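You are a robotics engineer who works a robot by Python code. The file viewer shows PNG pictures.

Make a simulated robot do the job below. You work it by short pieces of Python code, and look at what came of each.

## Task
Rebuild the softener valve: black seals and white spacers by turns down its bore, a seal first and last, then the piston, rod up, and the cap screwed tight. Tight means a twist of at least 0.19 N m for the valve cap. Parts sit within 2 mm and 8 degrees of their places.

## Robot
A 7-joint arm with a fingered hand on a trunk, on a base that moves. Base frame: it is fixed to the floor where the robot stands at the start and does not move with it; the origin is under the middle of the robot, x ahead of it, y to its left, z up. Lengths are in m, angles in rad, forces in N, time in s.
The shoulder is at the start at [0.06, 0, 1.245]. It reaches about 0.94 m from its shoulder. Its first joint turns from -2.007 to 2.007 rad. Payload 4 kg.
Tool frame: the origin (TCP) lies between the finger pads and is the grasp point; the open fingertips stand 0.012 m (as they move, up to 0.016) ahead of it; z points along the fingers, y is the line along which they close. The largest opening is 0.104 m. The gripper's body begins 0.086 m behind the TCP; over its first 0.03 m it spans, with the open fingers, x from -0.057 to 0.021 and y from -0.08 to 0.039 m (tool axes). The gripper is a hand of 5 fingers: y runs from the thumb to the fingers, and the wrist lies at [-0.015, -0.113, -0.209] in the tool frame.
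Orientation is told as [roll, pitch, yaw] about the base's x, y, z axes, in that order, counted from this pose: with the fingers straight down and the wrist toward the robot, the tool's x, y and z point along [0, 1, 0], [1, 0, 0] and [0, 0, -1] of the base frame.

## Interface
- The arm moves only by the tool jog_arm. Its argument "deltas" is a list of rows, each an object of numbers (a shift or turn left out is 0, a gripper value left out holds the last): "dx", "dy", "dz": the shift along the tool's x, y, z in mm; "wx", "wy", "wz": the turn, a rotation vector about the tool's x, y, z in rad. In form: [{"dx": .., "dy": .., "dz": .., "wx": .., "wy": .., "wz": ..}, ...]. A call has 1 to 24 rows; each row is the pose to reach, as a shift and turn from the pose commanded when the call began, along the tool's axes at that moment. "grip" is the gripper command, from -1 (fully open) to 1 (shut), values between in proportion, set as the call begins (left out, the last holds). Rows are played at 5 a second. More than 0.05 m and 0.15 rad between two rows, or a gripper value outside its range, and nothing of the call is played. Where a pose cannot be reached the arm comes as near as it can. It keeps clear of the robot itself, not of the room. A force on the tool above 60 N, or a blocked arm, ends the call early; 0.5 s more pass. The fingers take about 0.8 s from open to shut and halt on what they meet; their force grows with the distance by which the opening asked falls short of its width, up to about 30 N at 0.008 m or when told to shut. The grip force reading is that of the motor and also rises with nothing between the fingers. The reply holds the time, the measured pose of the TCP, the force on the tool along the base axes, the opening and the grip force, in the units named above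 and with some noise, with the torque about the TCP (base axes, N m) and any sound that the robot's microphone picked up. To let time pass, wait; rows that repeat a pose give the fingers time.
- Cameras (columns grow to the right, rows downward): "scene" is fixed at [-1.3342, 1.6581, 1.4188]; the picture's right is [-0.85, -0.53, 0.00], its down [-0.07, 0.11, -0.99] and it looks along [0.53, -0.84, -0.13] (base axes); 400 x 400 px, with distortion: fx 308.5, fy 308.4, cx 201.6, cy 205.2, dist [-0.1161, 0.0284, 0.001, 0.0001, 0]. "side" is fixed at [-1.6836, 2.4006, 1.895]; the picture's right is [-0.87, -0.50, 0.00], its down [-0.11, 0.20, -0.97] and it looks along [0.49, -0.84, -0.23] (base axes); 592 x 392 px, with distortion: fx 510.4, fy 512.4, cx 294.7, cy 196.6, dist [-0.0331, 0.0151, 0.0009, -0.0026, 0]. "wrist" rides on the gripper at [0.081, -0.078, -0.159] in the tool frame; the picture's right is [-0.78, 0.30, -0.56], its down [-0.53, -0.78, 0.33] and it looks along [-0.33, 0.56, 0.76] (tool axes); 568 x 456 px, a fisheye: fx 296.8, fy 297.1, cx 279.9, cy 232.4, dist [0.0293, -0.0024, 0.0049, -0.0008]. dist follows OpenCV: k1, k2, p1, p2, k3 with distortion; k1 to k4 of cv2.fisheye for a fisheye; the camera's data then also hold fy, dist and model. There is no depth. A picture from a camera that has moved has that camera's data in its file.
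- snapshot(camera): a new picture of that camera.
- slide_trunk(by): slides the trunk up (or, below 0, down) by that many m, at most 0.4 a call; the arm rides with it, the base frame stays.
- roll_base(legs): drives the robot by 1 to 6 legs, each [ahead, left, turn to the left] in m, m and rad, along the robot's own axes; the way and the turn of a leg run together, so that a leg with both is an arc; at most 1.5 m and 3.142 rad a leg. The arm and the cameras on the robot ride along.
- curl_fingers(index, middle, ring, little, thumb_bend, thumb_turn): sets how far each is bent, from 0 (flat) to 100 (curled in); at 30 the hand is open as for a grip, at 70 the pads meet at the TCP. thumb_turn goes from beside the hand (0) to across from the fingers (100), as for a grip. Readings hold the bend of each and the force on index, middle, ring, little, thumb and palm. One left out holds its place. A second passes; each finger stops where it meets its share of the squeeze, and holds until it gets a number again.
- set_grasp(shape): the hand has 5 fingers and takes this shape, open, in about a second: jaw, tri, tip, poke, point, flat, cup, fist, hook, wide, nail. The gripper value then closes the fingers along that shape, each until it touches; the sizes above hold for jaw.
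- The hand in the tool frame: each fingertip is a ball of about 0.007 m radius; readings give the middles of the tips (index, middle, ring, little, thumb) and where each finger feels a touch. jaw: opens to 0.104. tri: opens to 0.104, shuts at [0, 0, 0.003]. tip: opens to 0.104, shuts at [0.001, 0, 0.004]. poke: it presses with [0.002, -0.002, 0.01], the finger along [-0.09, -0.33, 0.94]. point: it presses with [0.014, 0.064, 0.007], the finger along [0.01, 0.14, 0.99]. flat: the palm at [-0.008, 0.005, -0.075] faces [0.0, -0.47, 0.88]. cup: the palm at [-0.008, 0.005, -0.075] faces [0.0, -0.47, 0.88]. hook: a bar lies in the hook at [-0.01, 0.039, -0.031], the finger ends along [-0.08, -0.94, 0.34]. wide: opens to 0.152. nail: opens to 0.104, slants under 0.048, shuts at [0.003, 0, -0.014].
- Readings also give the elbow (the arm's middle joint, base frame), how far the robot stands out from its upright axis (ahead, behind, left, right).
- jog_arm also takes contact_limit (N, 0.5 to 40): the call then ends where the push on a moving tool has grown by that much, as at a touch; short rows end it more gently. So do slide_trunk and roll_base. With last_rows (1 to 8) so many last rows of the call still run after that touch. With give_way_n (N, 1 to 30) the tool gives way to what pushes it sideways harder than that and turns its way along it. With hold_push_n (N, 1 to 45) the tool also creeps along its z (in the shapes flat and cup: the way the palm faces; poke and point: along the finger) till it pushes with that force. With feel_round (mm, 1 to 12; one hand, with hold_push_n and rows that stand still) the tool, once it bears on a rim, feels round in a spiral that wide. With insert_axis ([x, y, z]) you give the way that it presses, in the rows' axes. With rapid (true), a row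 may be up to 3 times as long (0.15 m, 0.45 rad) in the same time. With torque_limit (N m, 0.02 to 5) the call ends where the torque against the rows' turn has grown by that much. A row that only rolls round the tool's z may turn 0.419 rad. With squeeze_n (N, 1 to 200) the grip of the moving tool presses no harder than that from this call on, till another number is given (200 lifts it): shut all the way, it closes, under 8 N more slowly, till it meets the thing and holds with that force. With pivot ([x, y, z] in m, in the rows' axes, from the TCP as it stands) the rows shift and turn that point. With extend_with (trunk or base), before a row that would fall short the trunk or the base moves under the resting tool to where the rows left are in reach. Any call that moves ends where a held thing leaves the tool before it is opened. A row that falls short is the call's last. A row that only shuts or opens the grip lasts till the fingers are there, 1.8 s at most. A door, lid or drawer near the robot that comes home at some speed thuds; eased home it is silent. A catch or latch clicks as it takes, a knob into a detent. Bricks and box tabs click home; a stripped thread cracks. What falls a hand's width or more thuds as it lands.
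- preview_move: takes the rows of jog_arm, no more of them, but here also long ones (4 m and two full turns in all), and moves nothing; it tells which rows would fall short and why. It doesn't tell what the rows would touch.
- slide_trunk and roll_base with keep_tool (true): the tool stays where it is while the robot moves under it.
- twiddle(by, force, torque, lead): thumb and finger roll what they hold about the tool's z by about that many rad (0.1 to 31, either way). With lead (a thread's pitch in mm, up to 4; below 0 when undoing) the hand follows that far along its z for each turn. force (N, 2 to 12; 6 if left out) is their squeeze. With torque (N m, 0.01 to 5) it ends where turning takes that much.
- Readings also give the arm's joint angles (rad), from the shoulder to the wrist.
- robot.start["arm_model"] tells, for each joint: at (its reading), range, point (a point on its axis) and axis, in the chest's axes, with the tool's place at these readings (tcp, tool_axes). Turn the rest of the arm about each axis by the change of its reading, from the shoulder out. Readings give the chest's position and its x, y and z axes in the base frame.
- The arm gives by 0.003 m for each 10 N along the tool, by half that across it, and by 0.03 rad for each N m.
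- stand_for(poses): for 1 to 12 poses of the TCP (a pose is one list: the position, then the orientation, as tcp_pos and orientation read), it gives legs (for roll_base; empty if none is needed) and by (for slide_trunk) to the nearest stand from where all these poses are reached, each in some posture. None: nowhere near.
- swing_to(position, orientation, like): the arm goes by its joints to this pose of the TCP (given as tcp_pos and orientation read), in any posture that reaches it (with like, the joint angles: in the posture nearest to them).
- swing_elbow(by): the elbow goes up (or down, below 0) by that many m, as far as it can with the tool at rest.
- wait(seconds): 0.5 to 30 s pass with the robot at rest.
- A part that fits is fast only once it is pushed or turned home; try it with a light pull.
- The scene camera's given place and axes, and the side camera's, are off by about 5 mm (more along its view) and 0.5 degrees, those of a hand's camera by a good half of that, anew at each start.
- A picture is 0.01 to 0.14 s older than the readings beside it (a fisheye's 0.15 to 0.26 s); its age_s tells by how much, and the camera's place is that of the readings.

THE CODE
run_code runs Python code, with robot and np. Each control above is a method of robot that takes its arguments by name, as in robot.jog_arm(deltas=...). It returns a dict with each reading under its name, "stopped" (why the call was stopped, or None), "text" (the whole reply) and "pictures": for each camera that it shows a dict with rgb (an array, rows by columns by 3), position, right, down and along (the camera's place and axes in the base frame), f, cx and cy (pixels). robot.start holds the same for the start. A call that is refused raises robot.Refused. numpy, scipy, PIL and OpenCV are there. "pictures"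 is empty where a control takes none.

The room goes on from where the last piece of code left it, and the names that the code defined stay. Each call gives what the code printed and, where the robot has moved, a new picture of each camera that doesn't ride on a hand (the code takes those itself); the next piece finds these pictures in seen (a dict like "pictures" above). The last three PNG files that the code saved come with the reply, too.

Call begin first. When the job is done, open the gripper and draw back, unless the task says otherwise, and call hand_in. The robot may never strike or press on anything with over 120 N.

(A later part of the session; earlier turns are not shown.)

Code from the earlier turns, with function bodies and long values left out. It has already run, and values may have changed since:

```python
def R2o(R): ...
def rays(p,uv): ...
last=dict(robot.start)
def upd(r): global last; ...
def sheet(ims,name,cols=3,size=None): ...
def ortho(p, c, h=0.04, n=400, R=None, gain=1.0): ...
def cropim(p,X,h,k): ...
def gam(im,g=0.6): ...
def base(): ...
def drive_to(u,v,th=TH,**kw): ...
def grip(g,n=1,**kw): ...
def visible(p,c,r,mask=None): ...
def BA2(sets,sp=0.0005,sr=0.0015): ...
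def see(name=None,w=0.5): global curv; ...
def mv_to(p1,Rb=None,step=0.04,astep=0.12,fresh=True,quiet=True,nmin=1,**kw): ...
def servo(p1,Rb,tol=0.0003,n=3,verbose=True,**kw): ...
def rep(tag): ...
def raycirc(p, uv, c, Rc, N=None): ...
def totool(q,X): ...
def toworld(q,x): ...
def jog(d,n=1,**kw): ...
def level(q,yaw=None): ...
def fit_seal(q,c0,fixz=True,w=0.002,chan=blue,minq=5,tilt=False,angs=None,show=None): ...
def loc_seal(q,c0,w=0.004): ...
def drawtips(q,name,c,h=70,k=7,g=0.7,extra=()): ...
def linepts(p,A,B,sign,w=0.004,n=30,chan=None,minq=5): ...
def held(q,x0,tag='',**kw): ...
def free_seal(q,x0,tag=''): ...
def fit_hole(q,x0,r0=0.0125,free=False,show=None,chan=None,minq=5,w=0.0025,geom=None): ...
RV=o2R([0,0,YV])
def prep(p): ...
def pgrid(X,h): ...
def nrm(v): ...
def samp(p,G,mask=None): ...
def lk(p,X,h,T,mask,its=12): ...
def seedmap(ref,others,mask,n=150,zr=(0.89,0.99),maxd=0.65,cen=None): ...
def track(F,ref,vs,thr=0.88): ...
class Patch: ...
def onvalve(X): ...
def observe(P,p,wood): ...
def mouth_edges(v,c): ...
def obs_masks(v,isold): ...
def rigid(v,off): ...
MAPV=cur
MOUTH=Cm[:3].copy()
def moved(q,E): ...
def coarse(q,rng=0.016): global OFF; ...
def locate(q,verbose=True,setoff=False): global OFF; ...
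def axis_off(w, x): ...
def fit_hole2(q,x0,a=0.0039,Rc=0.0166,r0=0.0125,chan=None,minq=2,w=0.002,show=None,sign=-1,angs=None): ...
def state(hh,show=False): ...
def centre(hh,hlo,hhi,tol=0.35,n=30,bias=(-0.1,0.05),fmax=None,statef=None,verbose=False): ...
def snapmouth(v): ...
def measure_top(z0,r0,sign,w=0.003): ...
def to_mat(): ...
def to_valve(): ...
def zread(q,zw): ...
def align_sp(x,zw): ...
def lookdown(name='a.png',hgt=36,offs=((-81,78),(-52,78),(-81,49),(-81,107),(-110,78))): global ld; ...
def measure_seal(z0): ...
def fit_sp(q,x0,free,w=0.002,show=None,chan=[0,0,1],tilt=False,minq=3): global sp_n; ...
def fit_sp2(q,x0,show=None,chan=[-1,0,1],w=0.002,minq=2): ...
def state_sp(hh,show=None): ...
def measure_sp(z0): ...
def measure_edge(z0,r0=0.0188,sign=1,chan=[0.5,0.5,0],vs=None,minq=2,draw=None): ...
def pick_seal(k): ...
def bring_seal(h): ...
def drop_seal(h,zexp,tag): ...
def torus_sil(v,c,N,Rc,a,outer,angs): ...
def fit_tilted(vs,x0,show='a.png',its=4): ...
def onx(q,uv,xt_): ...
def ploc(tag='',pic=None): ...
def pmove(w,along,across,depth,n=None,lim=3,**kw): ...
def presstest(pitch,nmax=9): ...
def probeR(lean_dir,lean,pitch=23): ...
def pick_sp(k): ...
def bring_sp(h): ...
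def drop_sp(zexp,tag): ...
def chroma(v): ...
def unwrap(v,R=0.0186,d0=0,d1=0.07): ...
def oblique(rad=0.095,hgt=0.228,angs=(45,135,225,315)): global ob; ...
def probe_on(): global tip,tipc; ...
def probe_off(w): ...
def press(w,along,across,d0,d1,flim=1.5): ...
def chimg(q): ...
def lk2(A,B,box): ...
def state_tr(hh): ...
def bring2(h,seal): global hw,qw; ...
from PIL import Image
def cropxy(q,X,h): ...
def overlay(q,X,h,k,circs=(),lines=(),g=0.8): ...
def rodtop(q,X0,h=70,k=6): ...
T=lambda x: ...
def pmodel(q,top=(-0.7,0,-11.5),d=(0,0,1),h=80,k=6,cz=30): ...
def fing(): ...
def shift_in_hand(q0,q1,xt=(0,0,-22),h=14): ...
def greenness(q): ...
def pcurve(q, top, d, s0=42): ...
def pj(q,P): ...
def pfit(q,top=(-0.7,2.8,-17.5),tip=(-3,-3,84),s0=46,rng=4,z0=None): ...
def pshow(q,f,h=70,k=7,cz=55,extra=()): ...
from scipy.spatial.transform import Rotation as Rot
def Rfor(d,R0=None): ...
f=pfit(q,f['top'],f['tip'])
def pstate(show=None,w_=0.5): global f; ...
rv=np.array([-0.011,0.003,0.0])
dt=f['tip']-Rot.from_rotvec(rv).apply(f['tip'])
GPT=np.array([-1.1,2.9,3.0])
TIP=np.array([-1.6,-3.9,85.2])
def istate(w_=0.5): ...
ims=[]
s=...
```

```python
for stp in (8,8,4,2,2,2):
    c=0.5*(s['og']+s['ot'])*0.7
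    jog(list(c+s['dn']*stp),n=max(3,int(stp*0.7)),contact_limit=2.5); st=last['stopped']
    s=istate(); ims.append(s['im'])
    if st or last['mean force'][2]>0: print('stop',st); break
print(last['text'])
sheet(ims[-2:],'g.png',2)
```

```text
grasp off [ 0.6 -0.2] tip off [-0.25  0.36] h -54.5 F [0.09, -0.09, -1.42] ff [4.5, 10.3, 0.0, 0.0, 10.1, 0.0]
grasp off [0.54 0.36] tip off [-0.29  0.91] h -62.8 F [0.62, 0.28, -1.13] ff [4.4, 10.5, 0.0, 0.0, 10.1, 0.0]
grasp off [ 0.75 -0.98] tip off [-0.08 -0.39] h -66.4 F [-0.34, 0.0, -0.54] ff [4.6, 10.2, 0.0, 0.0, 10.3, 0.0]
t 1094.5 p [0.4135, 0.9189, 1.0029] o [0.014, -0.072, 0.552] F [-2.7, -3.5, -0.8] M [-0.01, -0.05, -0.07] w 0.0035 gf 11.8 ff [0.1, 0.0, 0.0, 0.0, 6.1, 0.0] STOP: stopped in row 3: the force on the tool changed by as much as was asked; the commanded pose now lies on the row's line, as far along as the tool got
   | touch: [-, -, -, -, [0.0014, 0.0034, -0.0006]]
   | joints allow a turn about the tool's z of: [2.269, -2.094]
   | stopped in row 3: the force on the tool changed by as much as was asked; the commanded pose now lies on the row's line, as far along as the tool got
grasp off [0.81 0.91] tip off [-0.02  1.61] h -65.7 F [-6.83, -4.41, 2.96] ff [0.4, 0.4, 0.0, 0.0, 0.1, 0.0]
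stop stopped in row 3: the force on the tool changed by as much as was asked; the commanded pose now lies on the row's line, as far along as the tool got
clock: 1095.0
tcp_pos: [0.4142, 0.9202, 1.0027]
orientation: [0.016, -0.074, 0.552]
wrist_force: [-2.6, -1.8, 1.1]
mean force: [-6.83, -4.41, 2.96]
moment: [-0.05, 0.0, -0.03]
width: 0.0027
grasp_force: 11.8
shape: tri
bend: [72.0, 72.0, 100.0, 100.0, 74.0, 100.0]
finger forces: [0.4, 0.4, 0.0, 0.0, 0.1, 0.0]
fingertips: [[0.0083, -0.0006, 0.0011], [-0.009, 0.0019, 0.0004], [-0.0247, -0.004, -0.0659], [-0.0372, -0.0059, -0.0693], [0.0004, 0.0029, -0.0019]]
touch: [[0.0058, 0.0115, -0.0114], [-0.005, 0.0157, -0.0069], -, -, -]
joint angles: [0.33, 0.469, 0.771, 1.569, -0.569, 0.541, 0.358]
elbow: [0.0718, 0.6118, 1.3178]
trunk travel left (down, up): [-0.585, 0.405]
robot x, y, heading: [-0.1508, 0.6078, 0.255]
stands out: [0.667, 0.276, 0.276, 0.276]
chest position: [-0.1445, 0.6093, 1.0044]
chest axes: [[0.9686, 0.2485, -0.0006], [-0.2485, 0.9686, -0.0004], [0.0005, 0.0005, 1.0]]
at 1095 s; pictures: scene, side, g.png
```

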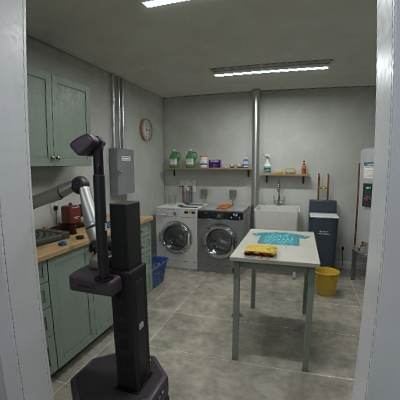

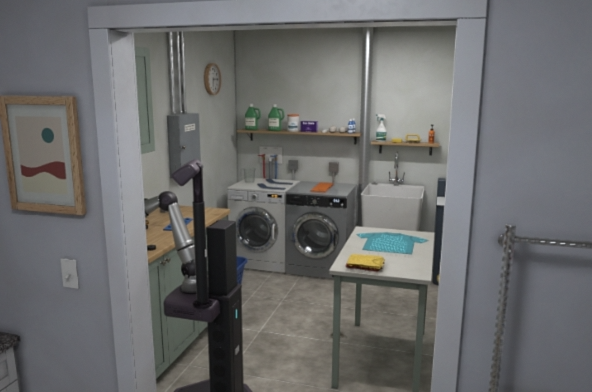

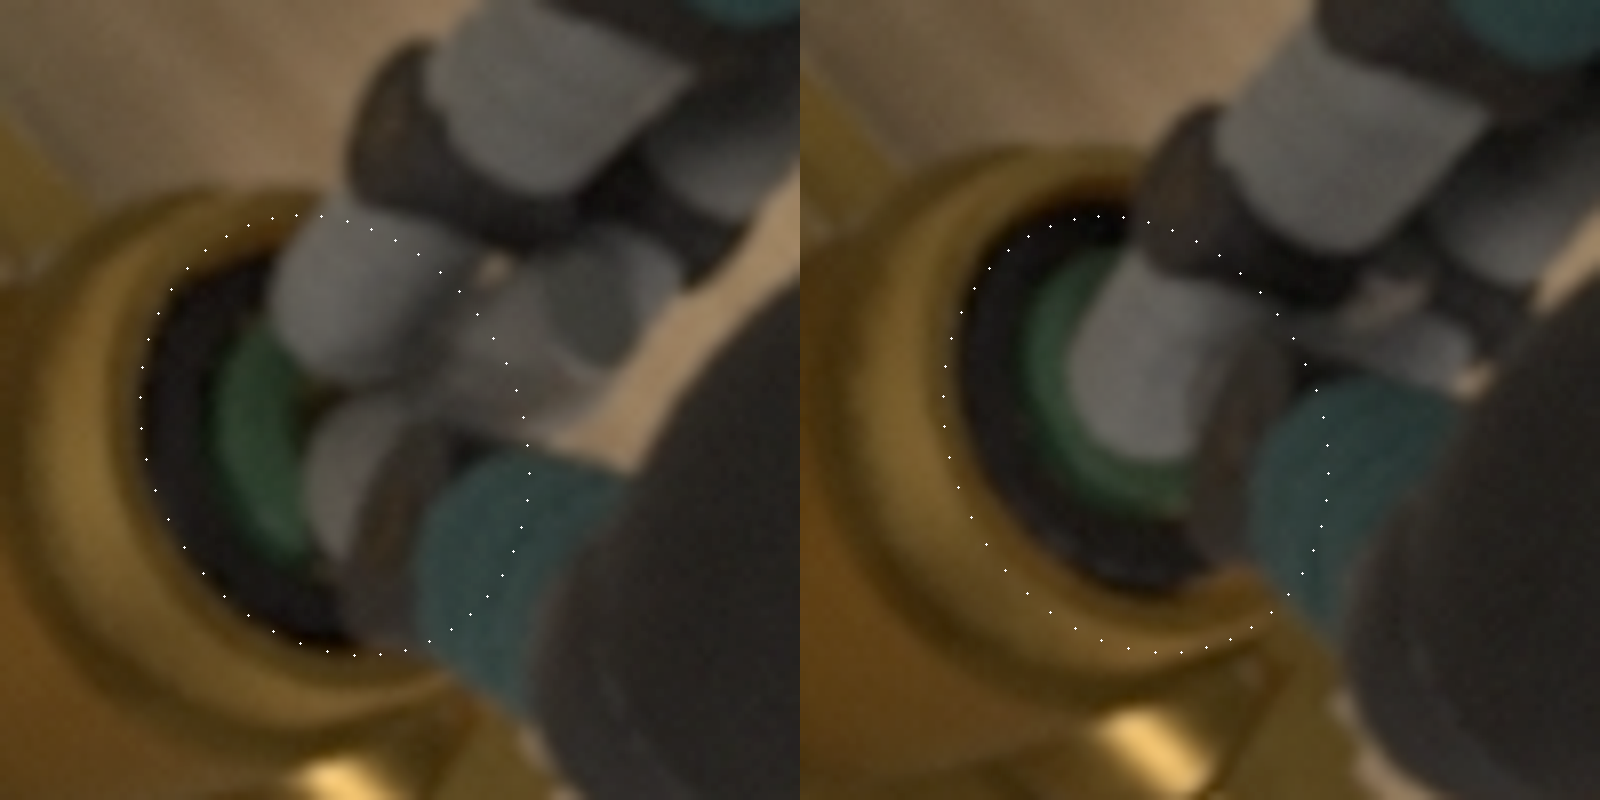

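```python
q=see(); print(last['text'])
w=locate(q,verbose=True)
Mq=toworld(q,totool(w,np.array(MOUTH)))
qprev=None
im=overlay(q,Mq+[0,0,-0.01],110,5,[(Mq,0.02,'white')],g=0.6)
im.save('g.png')
im=overlay(q,q['tp'],45,12,[(Mq,0.02,'white')],g=0.55)
im.save('g2.png')
print(totool(w,np.array(MOUTH))*1000)
```

```text
clock: 1095.8
tcp_pos: [0.4141, 0.9201, 1.0033]
orientation: [0.016, -0.074, 0.552]
wrist_force: [-2.6, -2.2, 1.4]
mean force: [-3.16, -2.51, 0.97]
moment: [0.03, 0.0, -0.02]
width: 0.0023
grasp_force: 12.2
shape: tri
bend: [72.0, 72.0, 100.0, 100.0, 74.0, 100.0]
finger forces: [1.1, 0.3, 0.1, 0.1, 0.0, 0.1]
fingertips: [[0.0064, 0.0009, 0.0023], [-0.009, 0.0019, 0.0004], [-0.0247, -0.004, -0.0659], [-0.0372, -0.0059, -0.0693], [0.0004, 0.0029, -0.0019]]
touch: [[0.0054, 0.0111, -0.012], [-0.0053, 0.0168, -0.0066], -, -, -]
joint angles: [0.328, 0.469, 0.77, 1.569, -0.571, 0.538, 0.36]
elbow: [0.0718, 0.6118, 1.3178]
trunk travel left (down, up): [-0.585, 0.405]
robot x, y, heading: [-0.1508, 0.6078, 0.255]
stands out: [0.667, 0.276, 0.276, 0.276]
chest position: [-0.1442, 0.6095, 1.0043]
chest axes: [[0.9686, 0.2485, -0.0009], [-0.2485, 0.9686, -0.0006], [0.0008, 0.0008, 1.0]]
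   loc n 62 res 0.65 E [ 0.7 -0.2 -0.6  2.2  2.9  0.5] mouth(tool) [-0.54  1.71 18.89] tilt [ 16.5 -75.3]
[-0.5385  1.7075 18.8917]
at 1096 s; pictures: scene, side, g.png, g2.png
```

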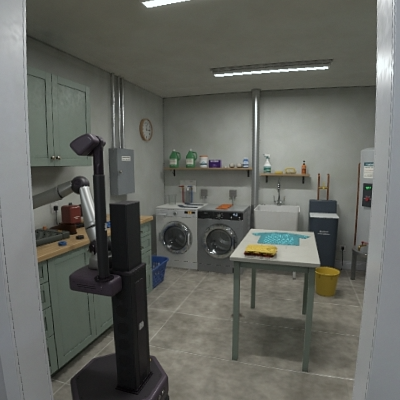

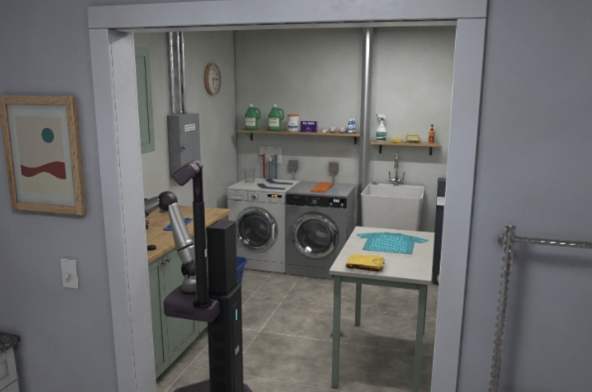

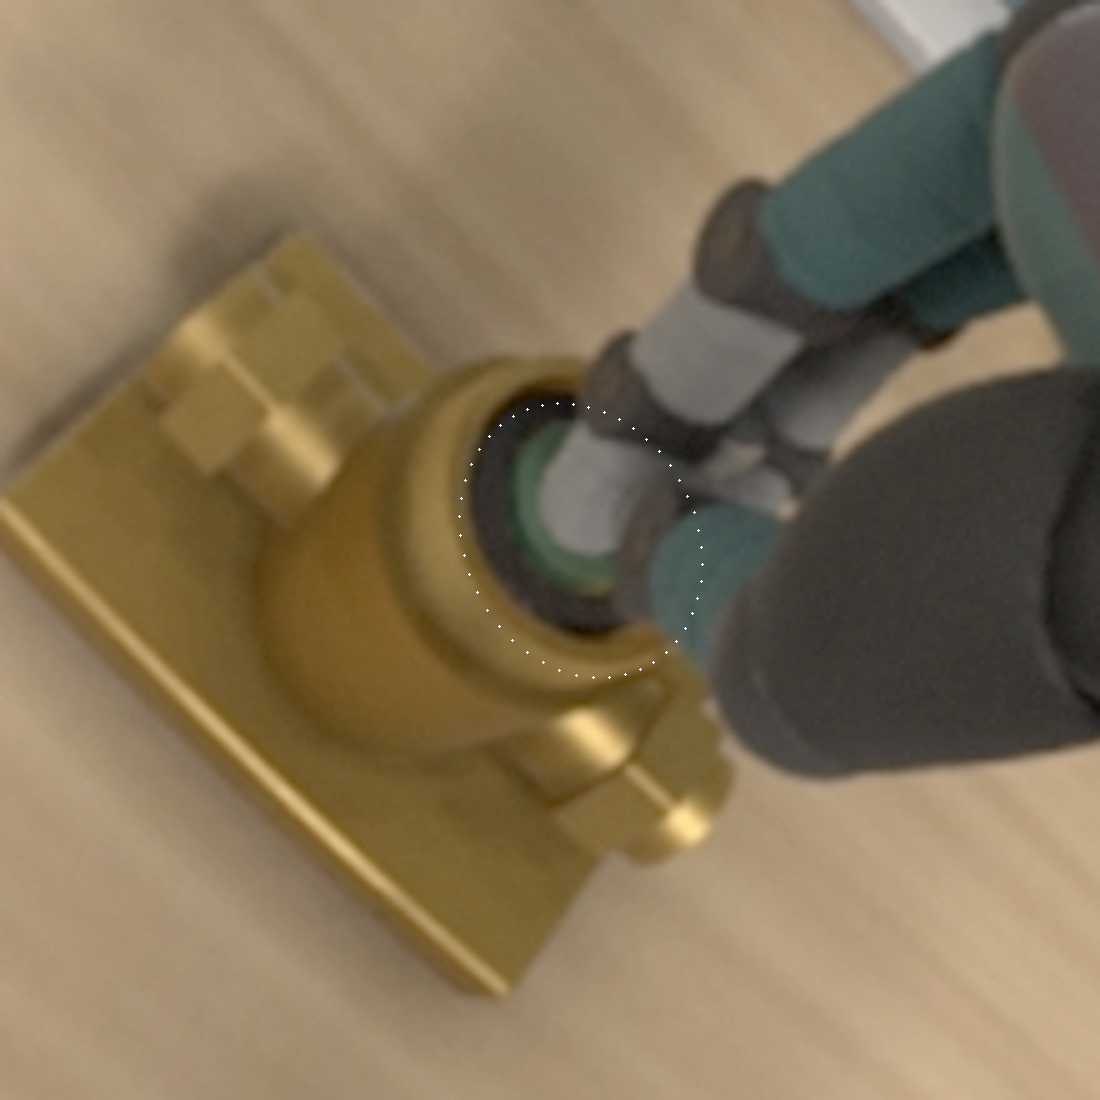

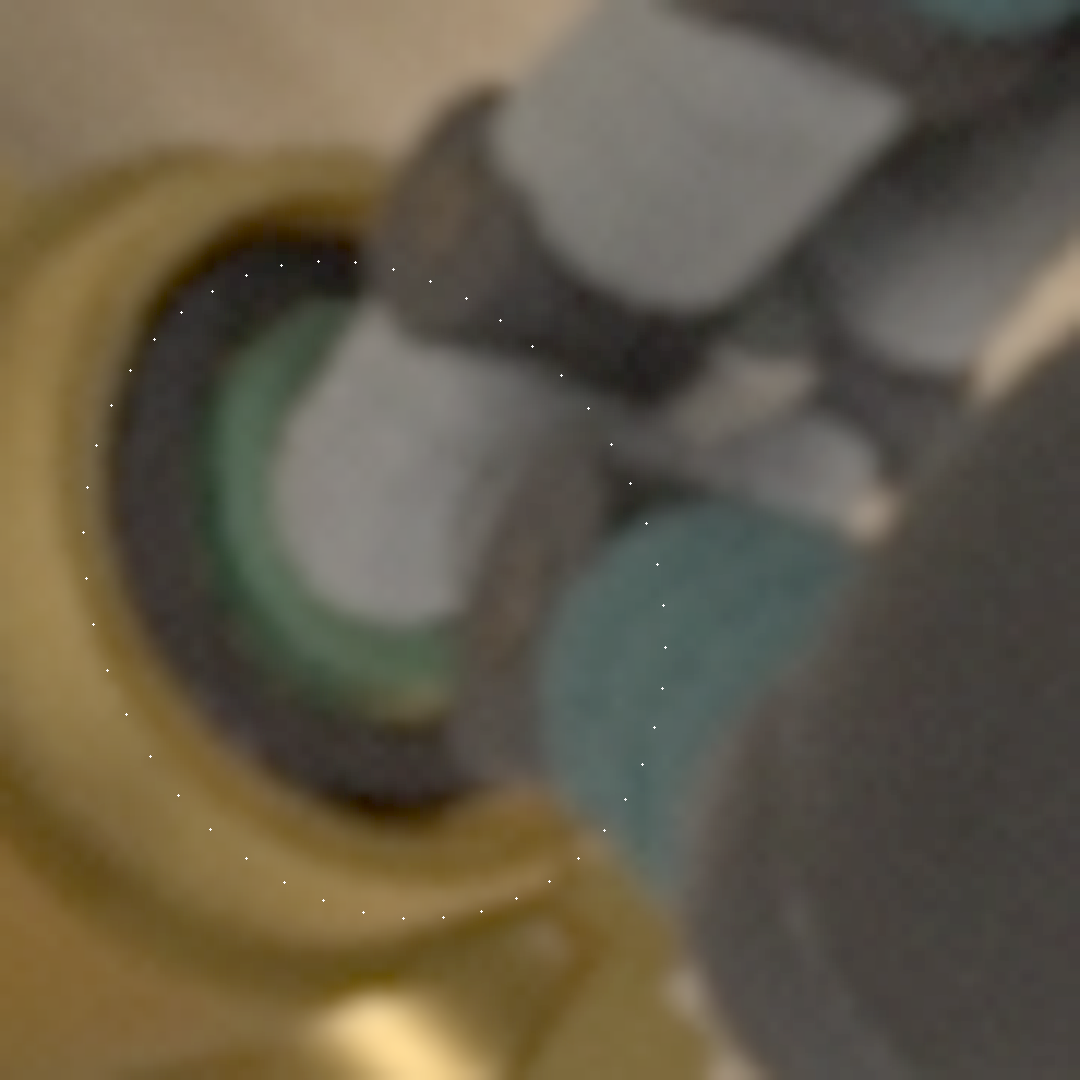

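```python
x0,y0=cropxy(q,q['tp'],45)
def tool_at(q,uv,zt):
    ry=rays(q,np.array([uv]))[0]; c=totool(q,q['position'])*1000; d=q['tR'].T@ry
    return c+d*(zt-c[2])/d[2]
P=lambda x,y:(x0+x/12-0.5,y0+y/12-0.5)
for z in (-18,-16,-13): print('rod top',tool_at(q,P(775,305),z))
for z in (16,18,21): print('body top',tool_at(q,P(362,508),z))
for z in (17,19): print('mouth',tool_at(q,P(345,515),z))
qb4=ims and s
```

```text
rod top [  1.3362   9.4998 -18.    ]
rod top [  0.2003  10.7408 -16.    ]
rod top [ -1.5035  12.6023 -13.    ]
body top [ 4.0085  3.7169 16.    ]
body top [ 3.1246  4.6497 18.    ]
body top [ 1.7988  6.0489 21.    ]
mouth [ 4.4184  3.244  17.    ]
mouth [ 3.5443  4.1661 19.    ]
at 1096 s; pictures: none, as the robot has not moved
```

```python
cands=[]
def scan(name,o,depth=0):
    if isinstance(o,dict) and 'rgb' in o and 'tp' in o:
        if np.linalg.norm(np.array(o['tp'])[:2]-np.array(MOUTH)[:2])<0.03 and abs(R2o(o['tR'])[2]-0.55)<0.1:
            cands.append((name,o))
    elif depth<2 and isinstance(o,(list,tuple)):
        for i,x in enumerate(o[:30]): scan(f'{name}[{i}]',x,depth+1)
    elif depth<2 and isinstance(o,dict):
        for k_,x in list(o.items())[:30]: scan(f'{name}[{k_!r}]',x,depth+1)
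for k_,o in list(globals().items()):
    if not k_.startswith('_') and k_ not in('cands',): scan(k_,o)
for n_,o in cands[:40]: print(n_,np.round(o['tp'],4),o['r'].get('clock') if isinstance(o.get('r'),dict) else None)
```

```text
s['q'] [0.4143 0.9193 1.0038] 1095.0
s['w'] [0.4138 0.9193 1.0035] 1095.0
q [0.4144 0.9195 1.0037] 1095.8
curv [0.4144 0.9195 1.0037] 1095.8
qref [0.4166 0.9237 1.0206] 223.1
nv[0] [0.4166 0.9237 1.0206] 223.1
nv[7] [0.4201 0.9192 1.0699] 234.9
nv[10] [0.4186 0.9249 1.0191] 240.1
cur[0] [0.4166 0.9237 1.0206] 223.1
cur[7] [0.4201 0.9192 1.0699] 234.9
cur[10] [0.4186 0.9249 1.0191] 240.1
AV[0] [0.4166 0.9237 1.0206] 223.1
AV[7] [0.4201 0.9192 1.0699] 234.9
AV[10] [0.4186 0.9249 1.0191] 240.1
MAPV[0] [0.4166 0.9237 1.0206] 223.1
MAPV[7] [0.4201 0.9192 1.0699] 234.9
MAPV[10] [0.4186 0.9249 1.0191] 240.1
w [0.4146 0.9198 1.0027] 1095.8
qd [0.4185 0.9225 0.9972] 905.7
qb4['q'] [0.4143 0.9193 1.0038] 1095.0
qb4['w'] [0.4138 0.9193 1.0035] 1095.0
at 1096 s; pictures: none, as the robot has not moved
```

```python
ref=MAPV[0]
cz=np.array([MOUTH[0],MOUTH[1],0.908])
def o2(p,z=0.908,h=0.09,n=900):
    o=ortho(p,np.array([MOUTH[0],MOUTH[1],z]),h,n)
    o=np.asarray(o).astype(float)
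    return o
A=o2(ref);B=o2(w)
A=A/A.mean()*110;B=B/B.mean()*110
C=np.stack([A.mean(2),B.mean(2),B.mean(2)],2)
C=np.clip((C-30)*1.6,0,255)
sheet([Image.fromarray(np.clip(x,0,255).astype(np.uint8)) for x in (A*1.2,B*1.2,C)],'g.png',3,size=650)
```

```text
Traceback (most recent call last):
  File "code121", line 11, in <module>
    sheet([Image.fromarray(np.clip(x,0,255).astype(np.uint8)) for x in (A*1.2,B*1.2,C)],'g.png',3,size=650)
    ~~~~~^^^^^^^^^^^^^^^^^^^^^^^^^^^^^^^^^^^^^^^^^^^^^^^^^^^^^^^^^^^^^^^^^^^^^^^^^^^^^^^^^^^^^^^^^^^^^^^^^^
  File "code11", line 8, in sheet
    if size: ims=[i.resize(size,Image.BICUBIC) for i in ims]
                  ~~~~~~~~^^^^^^^^^^^^^^^^^^^^
TypeError: 'int' object is not iterable
at 1096 s; pictures: none, as the robot has not moved
```

```python
sheet([Image.fromarray(np.clip(x,0,255).astype(np.uint8)) for x in (A*1.2,B*1.2,C)],'g.png',3,size=(650,650))
```

```text
at 1096 s; pictures: g.png
```

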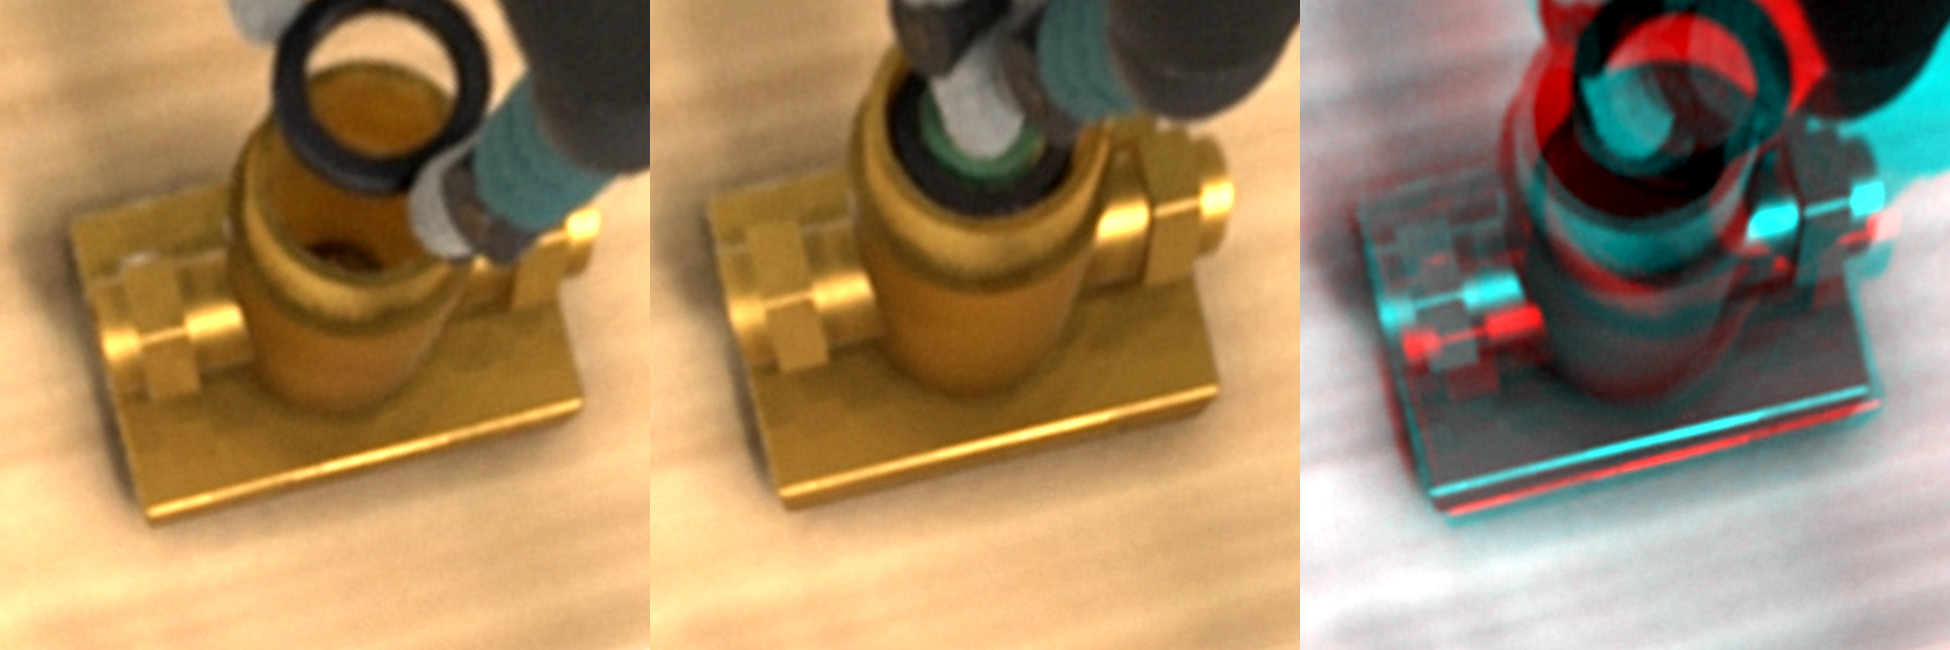

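```python
ims=[]
for i in range(3):
    jog([0,-2,0],n=3,contact_limit=4)
    q=see(); print(fing())
    ims.append(overlay(q,q['tp'],45,7,[],g=0.55))
sheet(ims,'g.png',3)
```

```text
mean force: [-0.66, -1.25, 0.02] | width: 0.0004 | grasp_force: 11.3 | bend: [72.0, 72.0, 100.0, 100.0, 76.0, 100.0] | finger forces: [0.5, 1.2, 0.1, 0.0, 0.0, 0.1] | fingertips: [[0.008, 0.0, 0.001], [-0.0091, 0.0017, 0.0009], [-0.0247, -0.004, -0.0659], [-0.0372, -0.0059, -0.0693], [0.0001, 0.0035, -0.0013]] | touch: [[0.0054, 0.0123, -0.0113], [-0.0061, 0.0159, -0.007], -, -, -]
mean force: [-0.31, -0.16, 0.08] | width: 0.0004 | grasp_force: 11.7 | bend: [72.0, 72.0, 100.0, 100.0, 76.0, 100.0] | finger forces: [0.4, 1.0, 0.0, 0.0, 0.0, 0.2] | fingertips: [[0.008, 0.0, 0.001], [-0.0091, 0.0017, 0.0009], [-0.0247, -0.004, -0.0659], [-0.0372, -0.0059, -0.0693], [-0.0004, 0.0041, -0.0019]] | touch: [[0.0064, 0.0136, -0.0128], [-0.0052, 0.0157, -0.0066], -, -, -]
mean force: [1.15, -0.4, -0.25] | width: 0.0004 | grasp_force: 12.4 | bend: [72.0, 72.0, 100.0, 100.0, 76.0, 100.0] | finger forces: [0.3, 1.4, 0.0, 0.0, 0.0, 0.1] | fingertips: [[0.008, 0.0, 0.001], [-0.0091, 0.0017, 0.0009], [-0.0247, -0.004, -0.0659], [-0.0372, -0.0059, -0.0693], [0.0, 0.0052, -0.0023]] | touch: [[0.0057, 0.0135, -0.0129], [-0.0055, 0.0166, -0.0071], -, -, -]
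at 1100 s; pictures: scene, side, g.png
```

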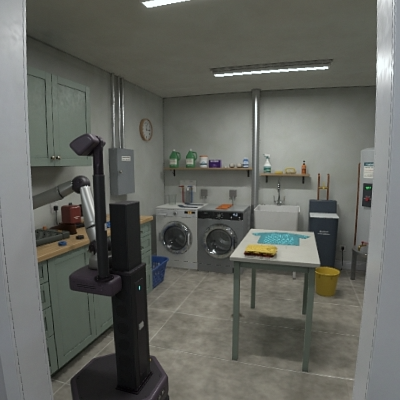

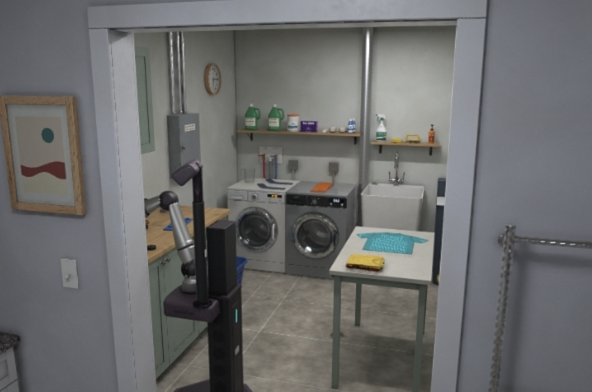

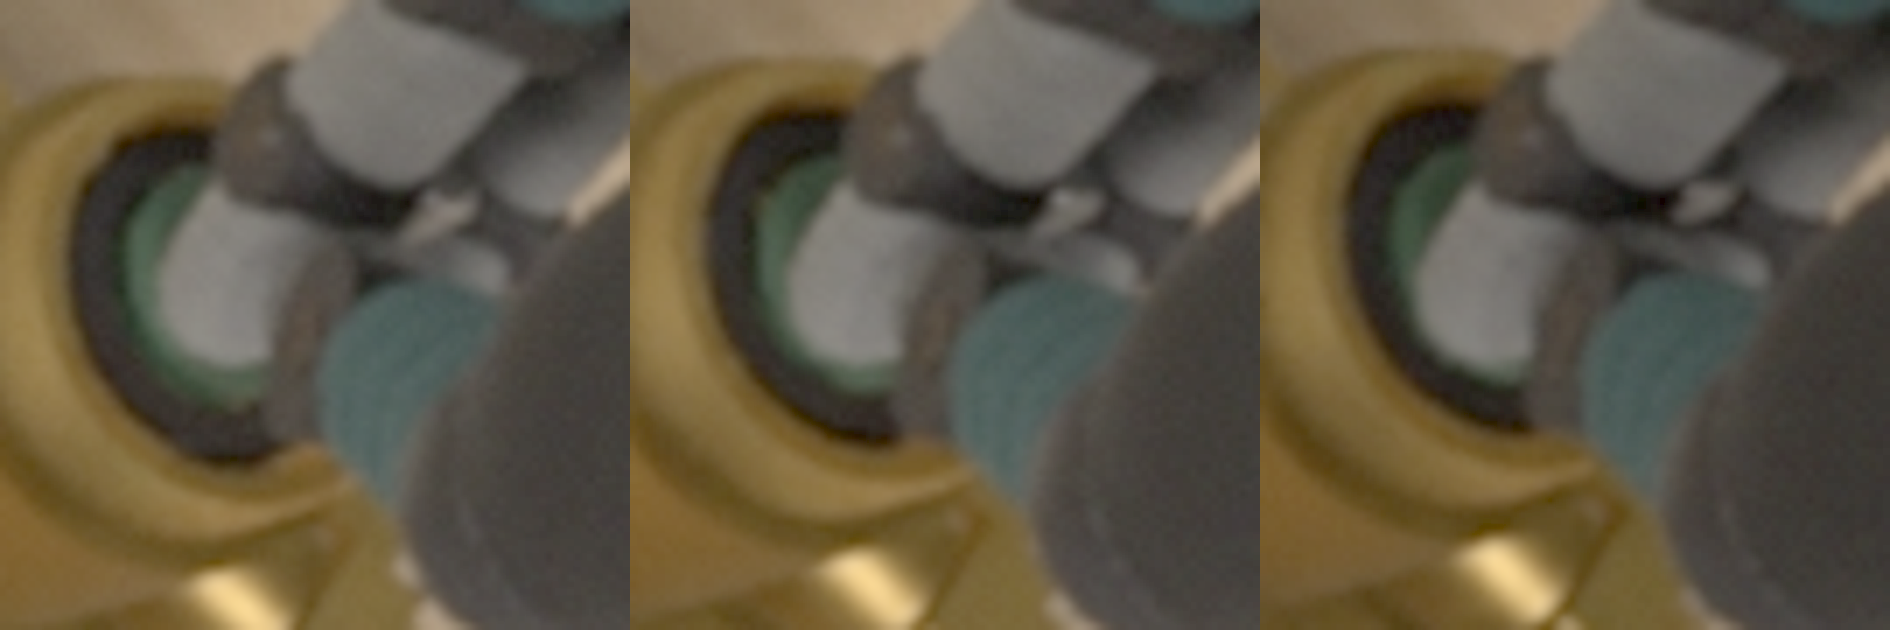

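```python
jog([0,1,0],n=2)
r=robot.curl_fingers(thumb_bend=55); upd(r)
q=see(); print(fing())
ims=[overlay(q,q['tp'],45,7,[],g=0.55)]
dn=q['tR'].T@np.array([0,0,-1.])
jog(list(-dn*5),n=4,contact_limit=4); print(last['stopped'])
q=see(w=1.0); print(fing())
ims.append(overlay(q,q['tp'],45,7,[],g=0.55))
sheet(ims,'g.png',2)
```

```text
mean force: [0.54, -1.29, 0.6] | width: 0.0119 | grasp_force: 2.0 | bend: [73.0, 72.0, 100.0, 100.0, 58.0, 100.0] | finger forces: [1.3, 2.2, 0.1, 0.0, 0.1, 0.0] | fingertips: [[0.0076, -0.0031, -0.0004], [-0.0088, 0.0015, 0.0004], [-0.0247, -0.004, -0.0659], [-0.0372, -0.0059, -0.0693], [-0.0024, -0.0275, 0.0039]] | touch: [[0.005, 0.0121, -0.0144], [-0.0052, 0.0158, -0.0077], -, -, -]
None
mean force: [0.74, -1.43, -0.57] | width: 0.0125 | grasp_force: 1.2 | bend: [73.0, 73.0, 100.0, 100.0, 58.0, 100.0] | finger forces: [0.5, 1.8, 0.0, 0.0, 0.1, 0.1] | fingertips: [[0.007, -0.0034, 0.0012], [-0.0089, 0.0002, 0.0006], [-0.0247, -0.004, -0.0659], [-0.0372, -0.0059, -0.0693], [-0.0024, -0.0275, 0.0039]] | touch: [-, [-0.0051, 0.0158, -0.0065], -, -, -]
at 1105 s; pictures: scene, side, g.png
```

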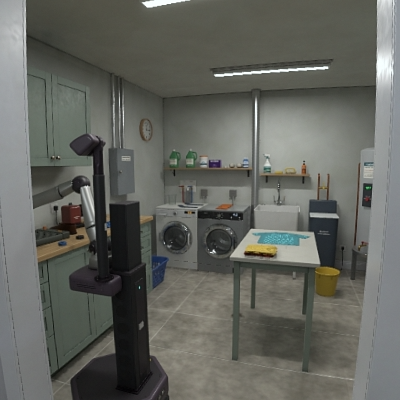

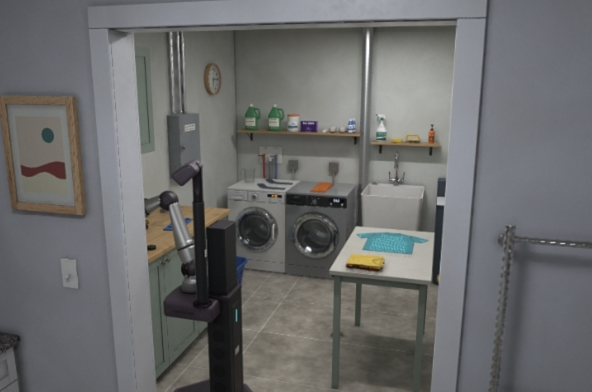

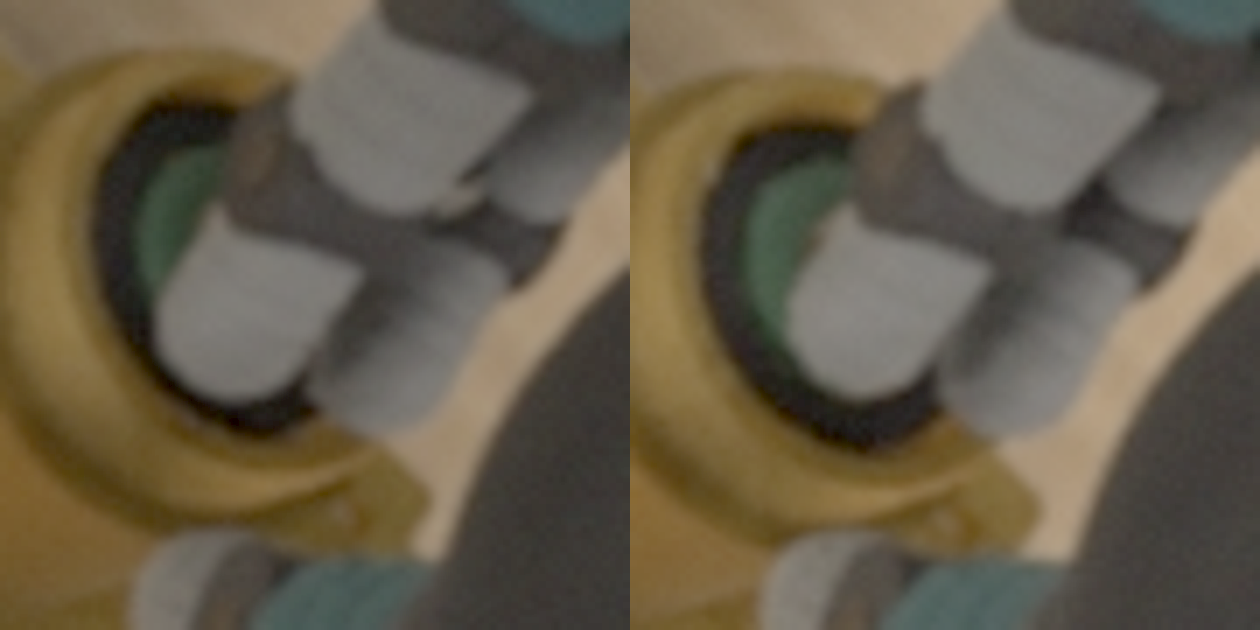

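```python
ims=[]
for i,d in enumerate(([-1,0,0],[0,0,0],[0,0,0])):
    jog(list(np.array(d)-dn*6),n=4,contact_limit=4); print(last['stopped'])
    q=see(w=1.0); print(fing())
    ims.append(overlay(q,toworld(q,np.array([0,0.01,0.02])),45,7,[],g=0.55))
    if last['mean force'][2]<-1.1: break
sheet(ims,'g.png',3)
```

```text
None
mean force: [0.28, -0.07, -0.12] | width: 0.0129 | grasp_force: 0.1 | bend: [73.0, 73.0, 100.0, 100.0, 58.0, 100.0] | finger forces: [0.0, 0.1, 0.1, 0.0, 0.0, 0.0] | fingertips: [[0.0081, -0.0017, 0.0009], [-0.0089, 0.0002, 0.0006], [-0.0247, -0.004, -0.0659], [-0.0372, -0.0059, -0.0693], [-0.0024, -0.0275, 0.0039]]
None
mean force: [-0.36, 0.11, 0.17] | width: 0.0129 | grasp_force: 0.2 | bend: [73.0, 73.0, 100.0, 100.0, 58.0, 100.0] | finger forces: [0.0, 0.1, 0.0, 0.0, 0.1, 0.0] | fingertips: [[0.0081, -0.0017, 0.0009], [-0.0089, 0.0002, 0.0006], [-0.0247, -0.004, -0.0659], [-0.0372, -0.0059, -0.0693], [-0.0024, -0.0275, 0.0039]]
None
mean force: [-0.27, -0.13, -0.03] | width: 0.0129 | grasp_force: 0.1 | bend: [73.0, 73.0, 100.0, 100.0, 58.0, 100.0] | finger forces: [0.0, 0.0, 0.0, 0.1, 0.0, 0.1] | fingertips: [[0.0081, -0.0017, 0.0009], [-0.0089, 0.0002, 0.0006], [-0.0247, -0.004, -0.0659], [-0.0372, -0.0059, -0.0693], [-0.0024, -0.0275, 0.0039]]
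at 1112 s; pictures: scene, side, g.png
```

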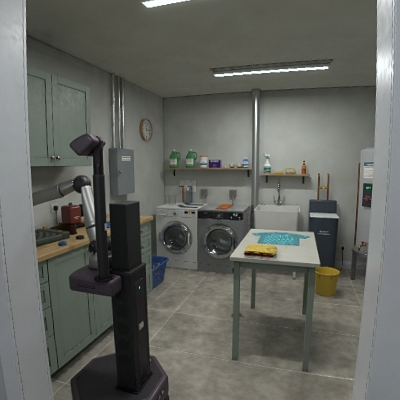

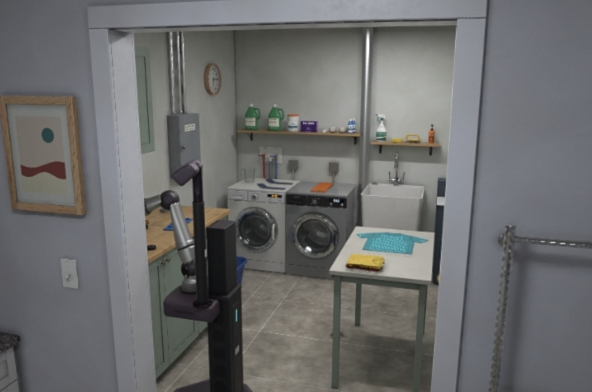

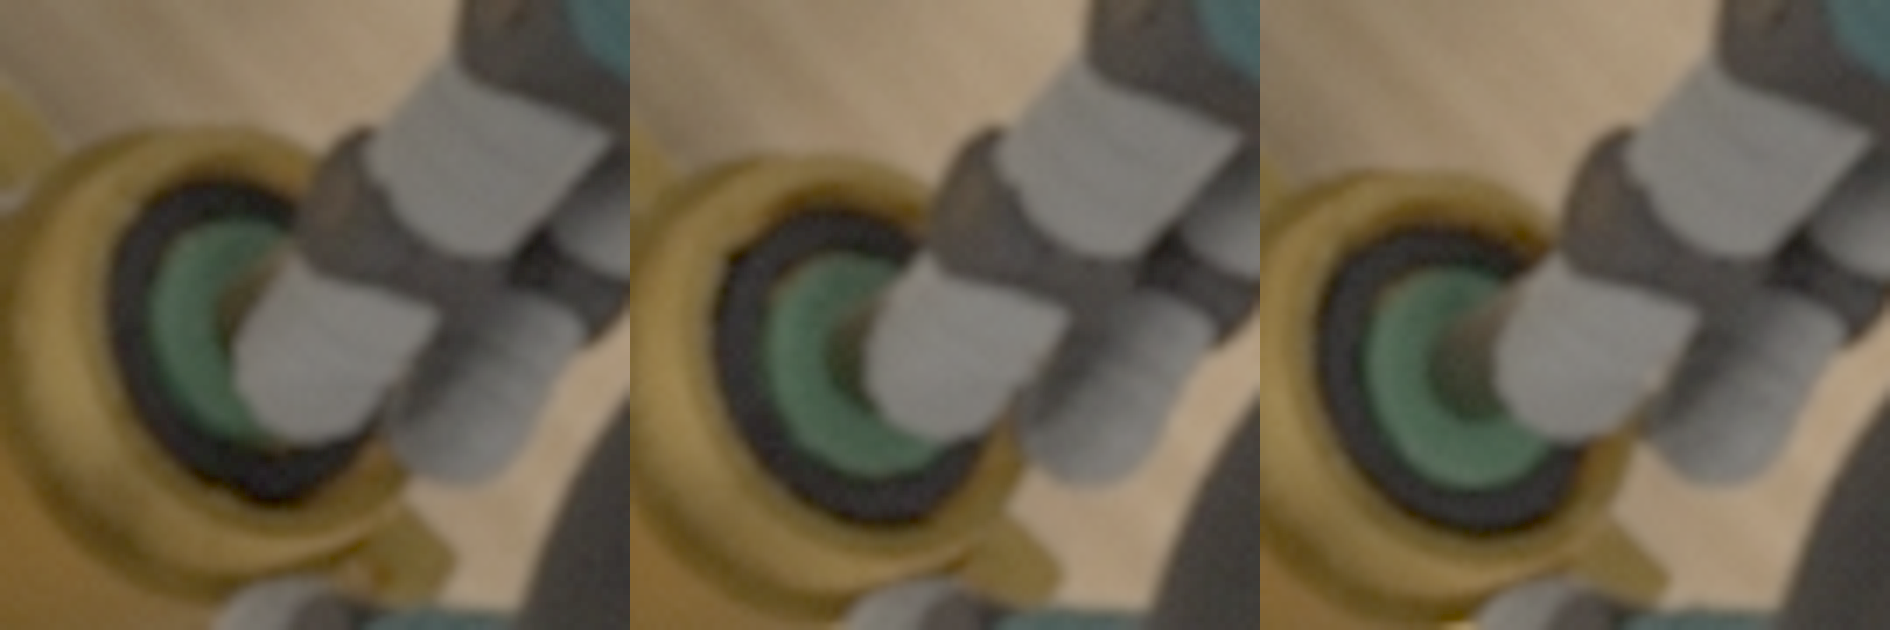

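```python
jog(list(-dn*35),n=4,contact_limit=4)
r=robot.set_grasp(shape='tri'); upd(r)
M1=np.array(MOUTH)+[0.0046,0.0036,0]
vs=[]
for off in [(-81,78,-60),(-40,40,-60),(0,0,-60),(-60,-10,-60),(20,70,-60),(30,-20,-55)]:
    mv_to(M1+RV@np.array(off)/1000,RV)
    q=see()
    try: w=locate(q,verbose=True)
    except Exception as e: print(e); w=q
    vs.append(w)
sheet([overlay(w,M1+[0,0,0.005],50,6,[(M1,0.02,'white'),(M1-[0,0,0.0015],0.012,'yellow'),(M1+[0,0,0.032],0.006,'red')]) for w in vs],'g.png',3)
```

```text
loc n 39 res 0.87 E [-0.1  1.6  0.3 -2.6  2.5 -0.2] mouth(tool) [ 78.35 -80.77  61.1 ] tilt [5.  3.5]
   loc n 57 res 0.76 E [-0.2  1.6  1.4 -0.2 -0.7  0.4] mouth(tool) [ 38.63 -46.01  55.85] tilt [-4.7  1.5]
   loc n 61 res 0.53 E [ 1.1 -1.1 -0.4  0.6  1.4  0.2] mouth(tool) [-0.65 -7.99 63.81] tilt [5.1 0.7]
   loc n 54 res 0.75 E [-0.5  0.  -0.   0.6  0.2  0.2] mouth(tool) [58.22  1.97 60.11] tilt [5.2 0.8]
   loc n 40 res 0.69 E [ 0.6  0.6  0.1 -0.8  1.5  0.5] mouth(tool) [-22.38 -74.61  58.97] tilt [-5.8 -1.4]
   loc n 61 res 0.51 E [ 0.2 -0.4 -1.3  1.3  0.5  1.3] mouth(tool) [-26.85  11.98  54.9 ] tilt [3.8 0.9]
at 1125 s; pictures: scene, side, g.png
```

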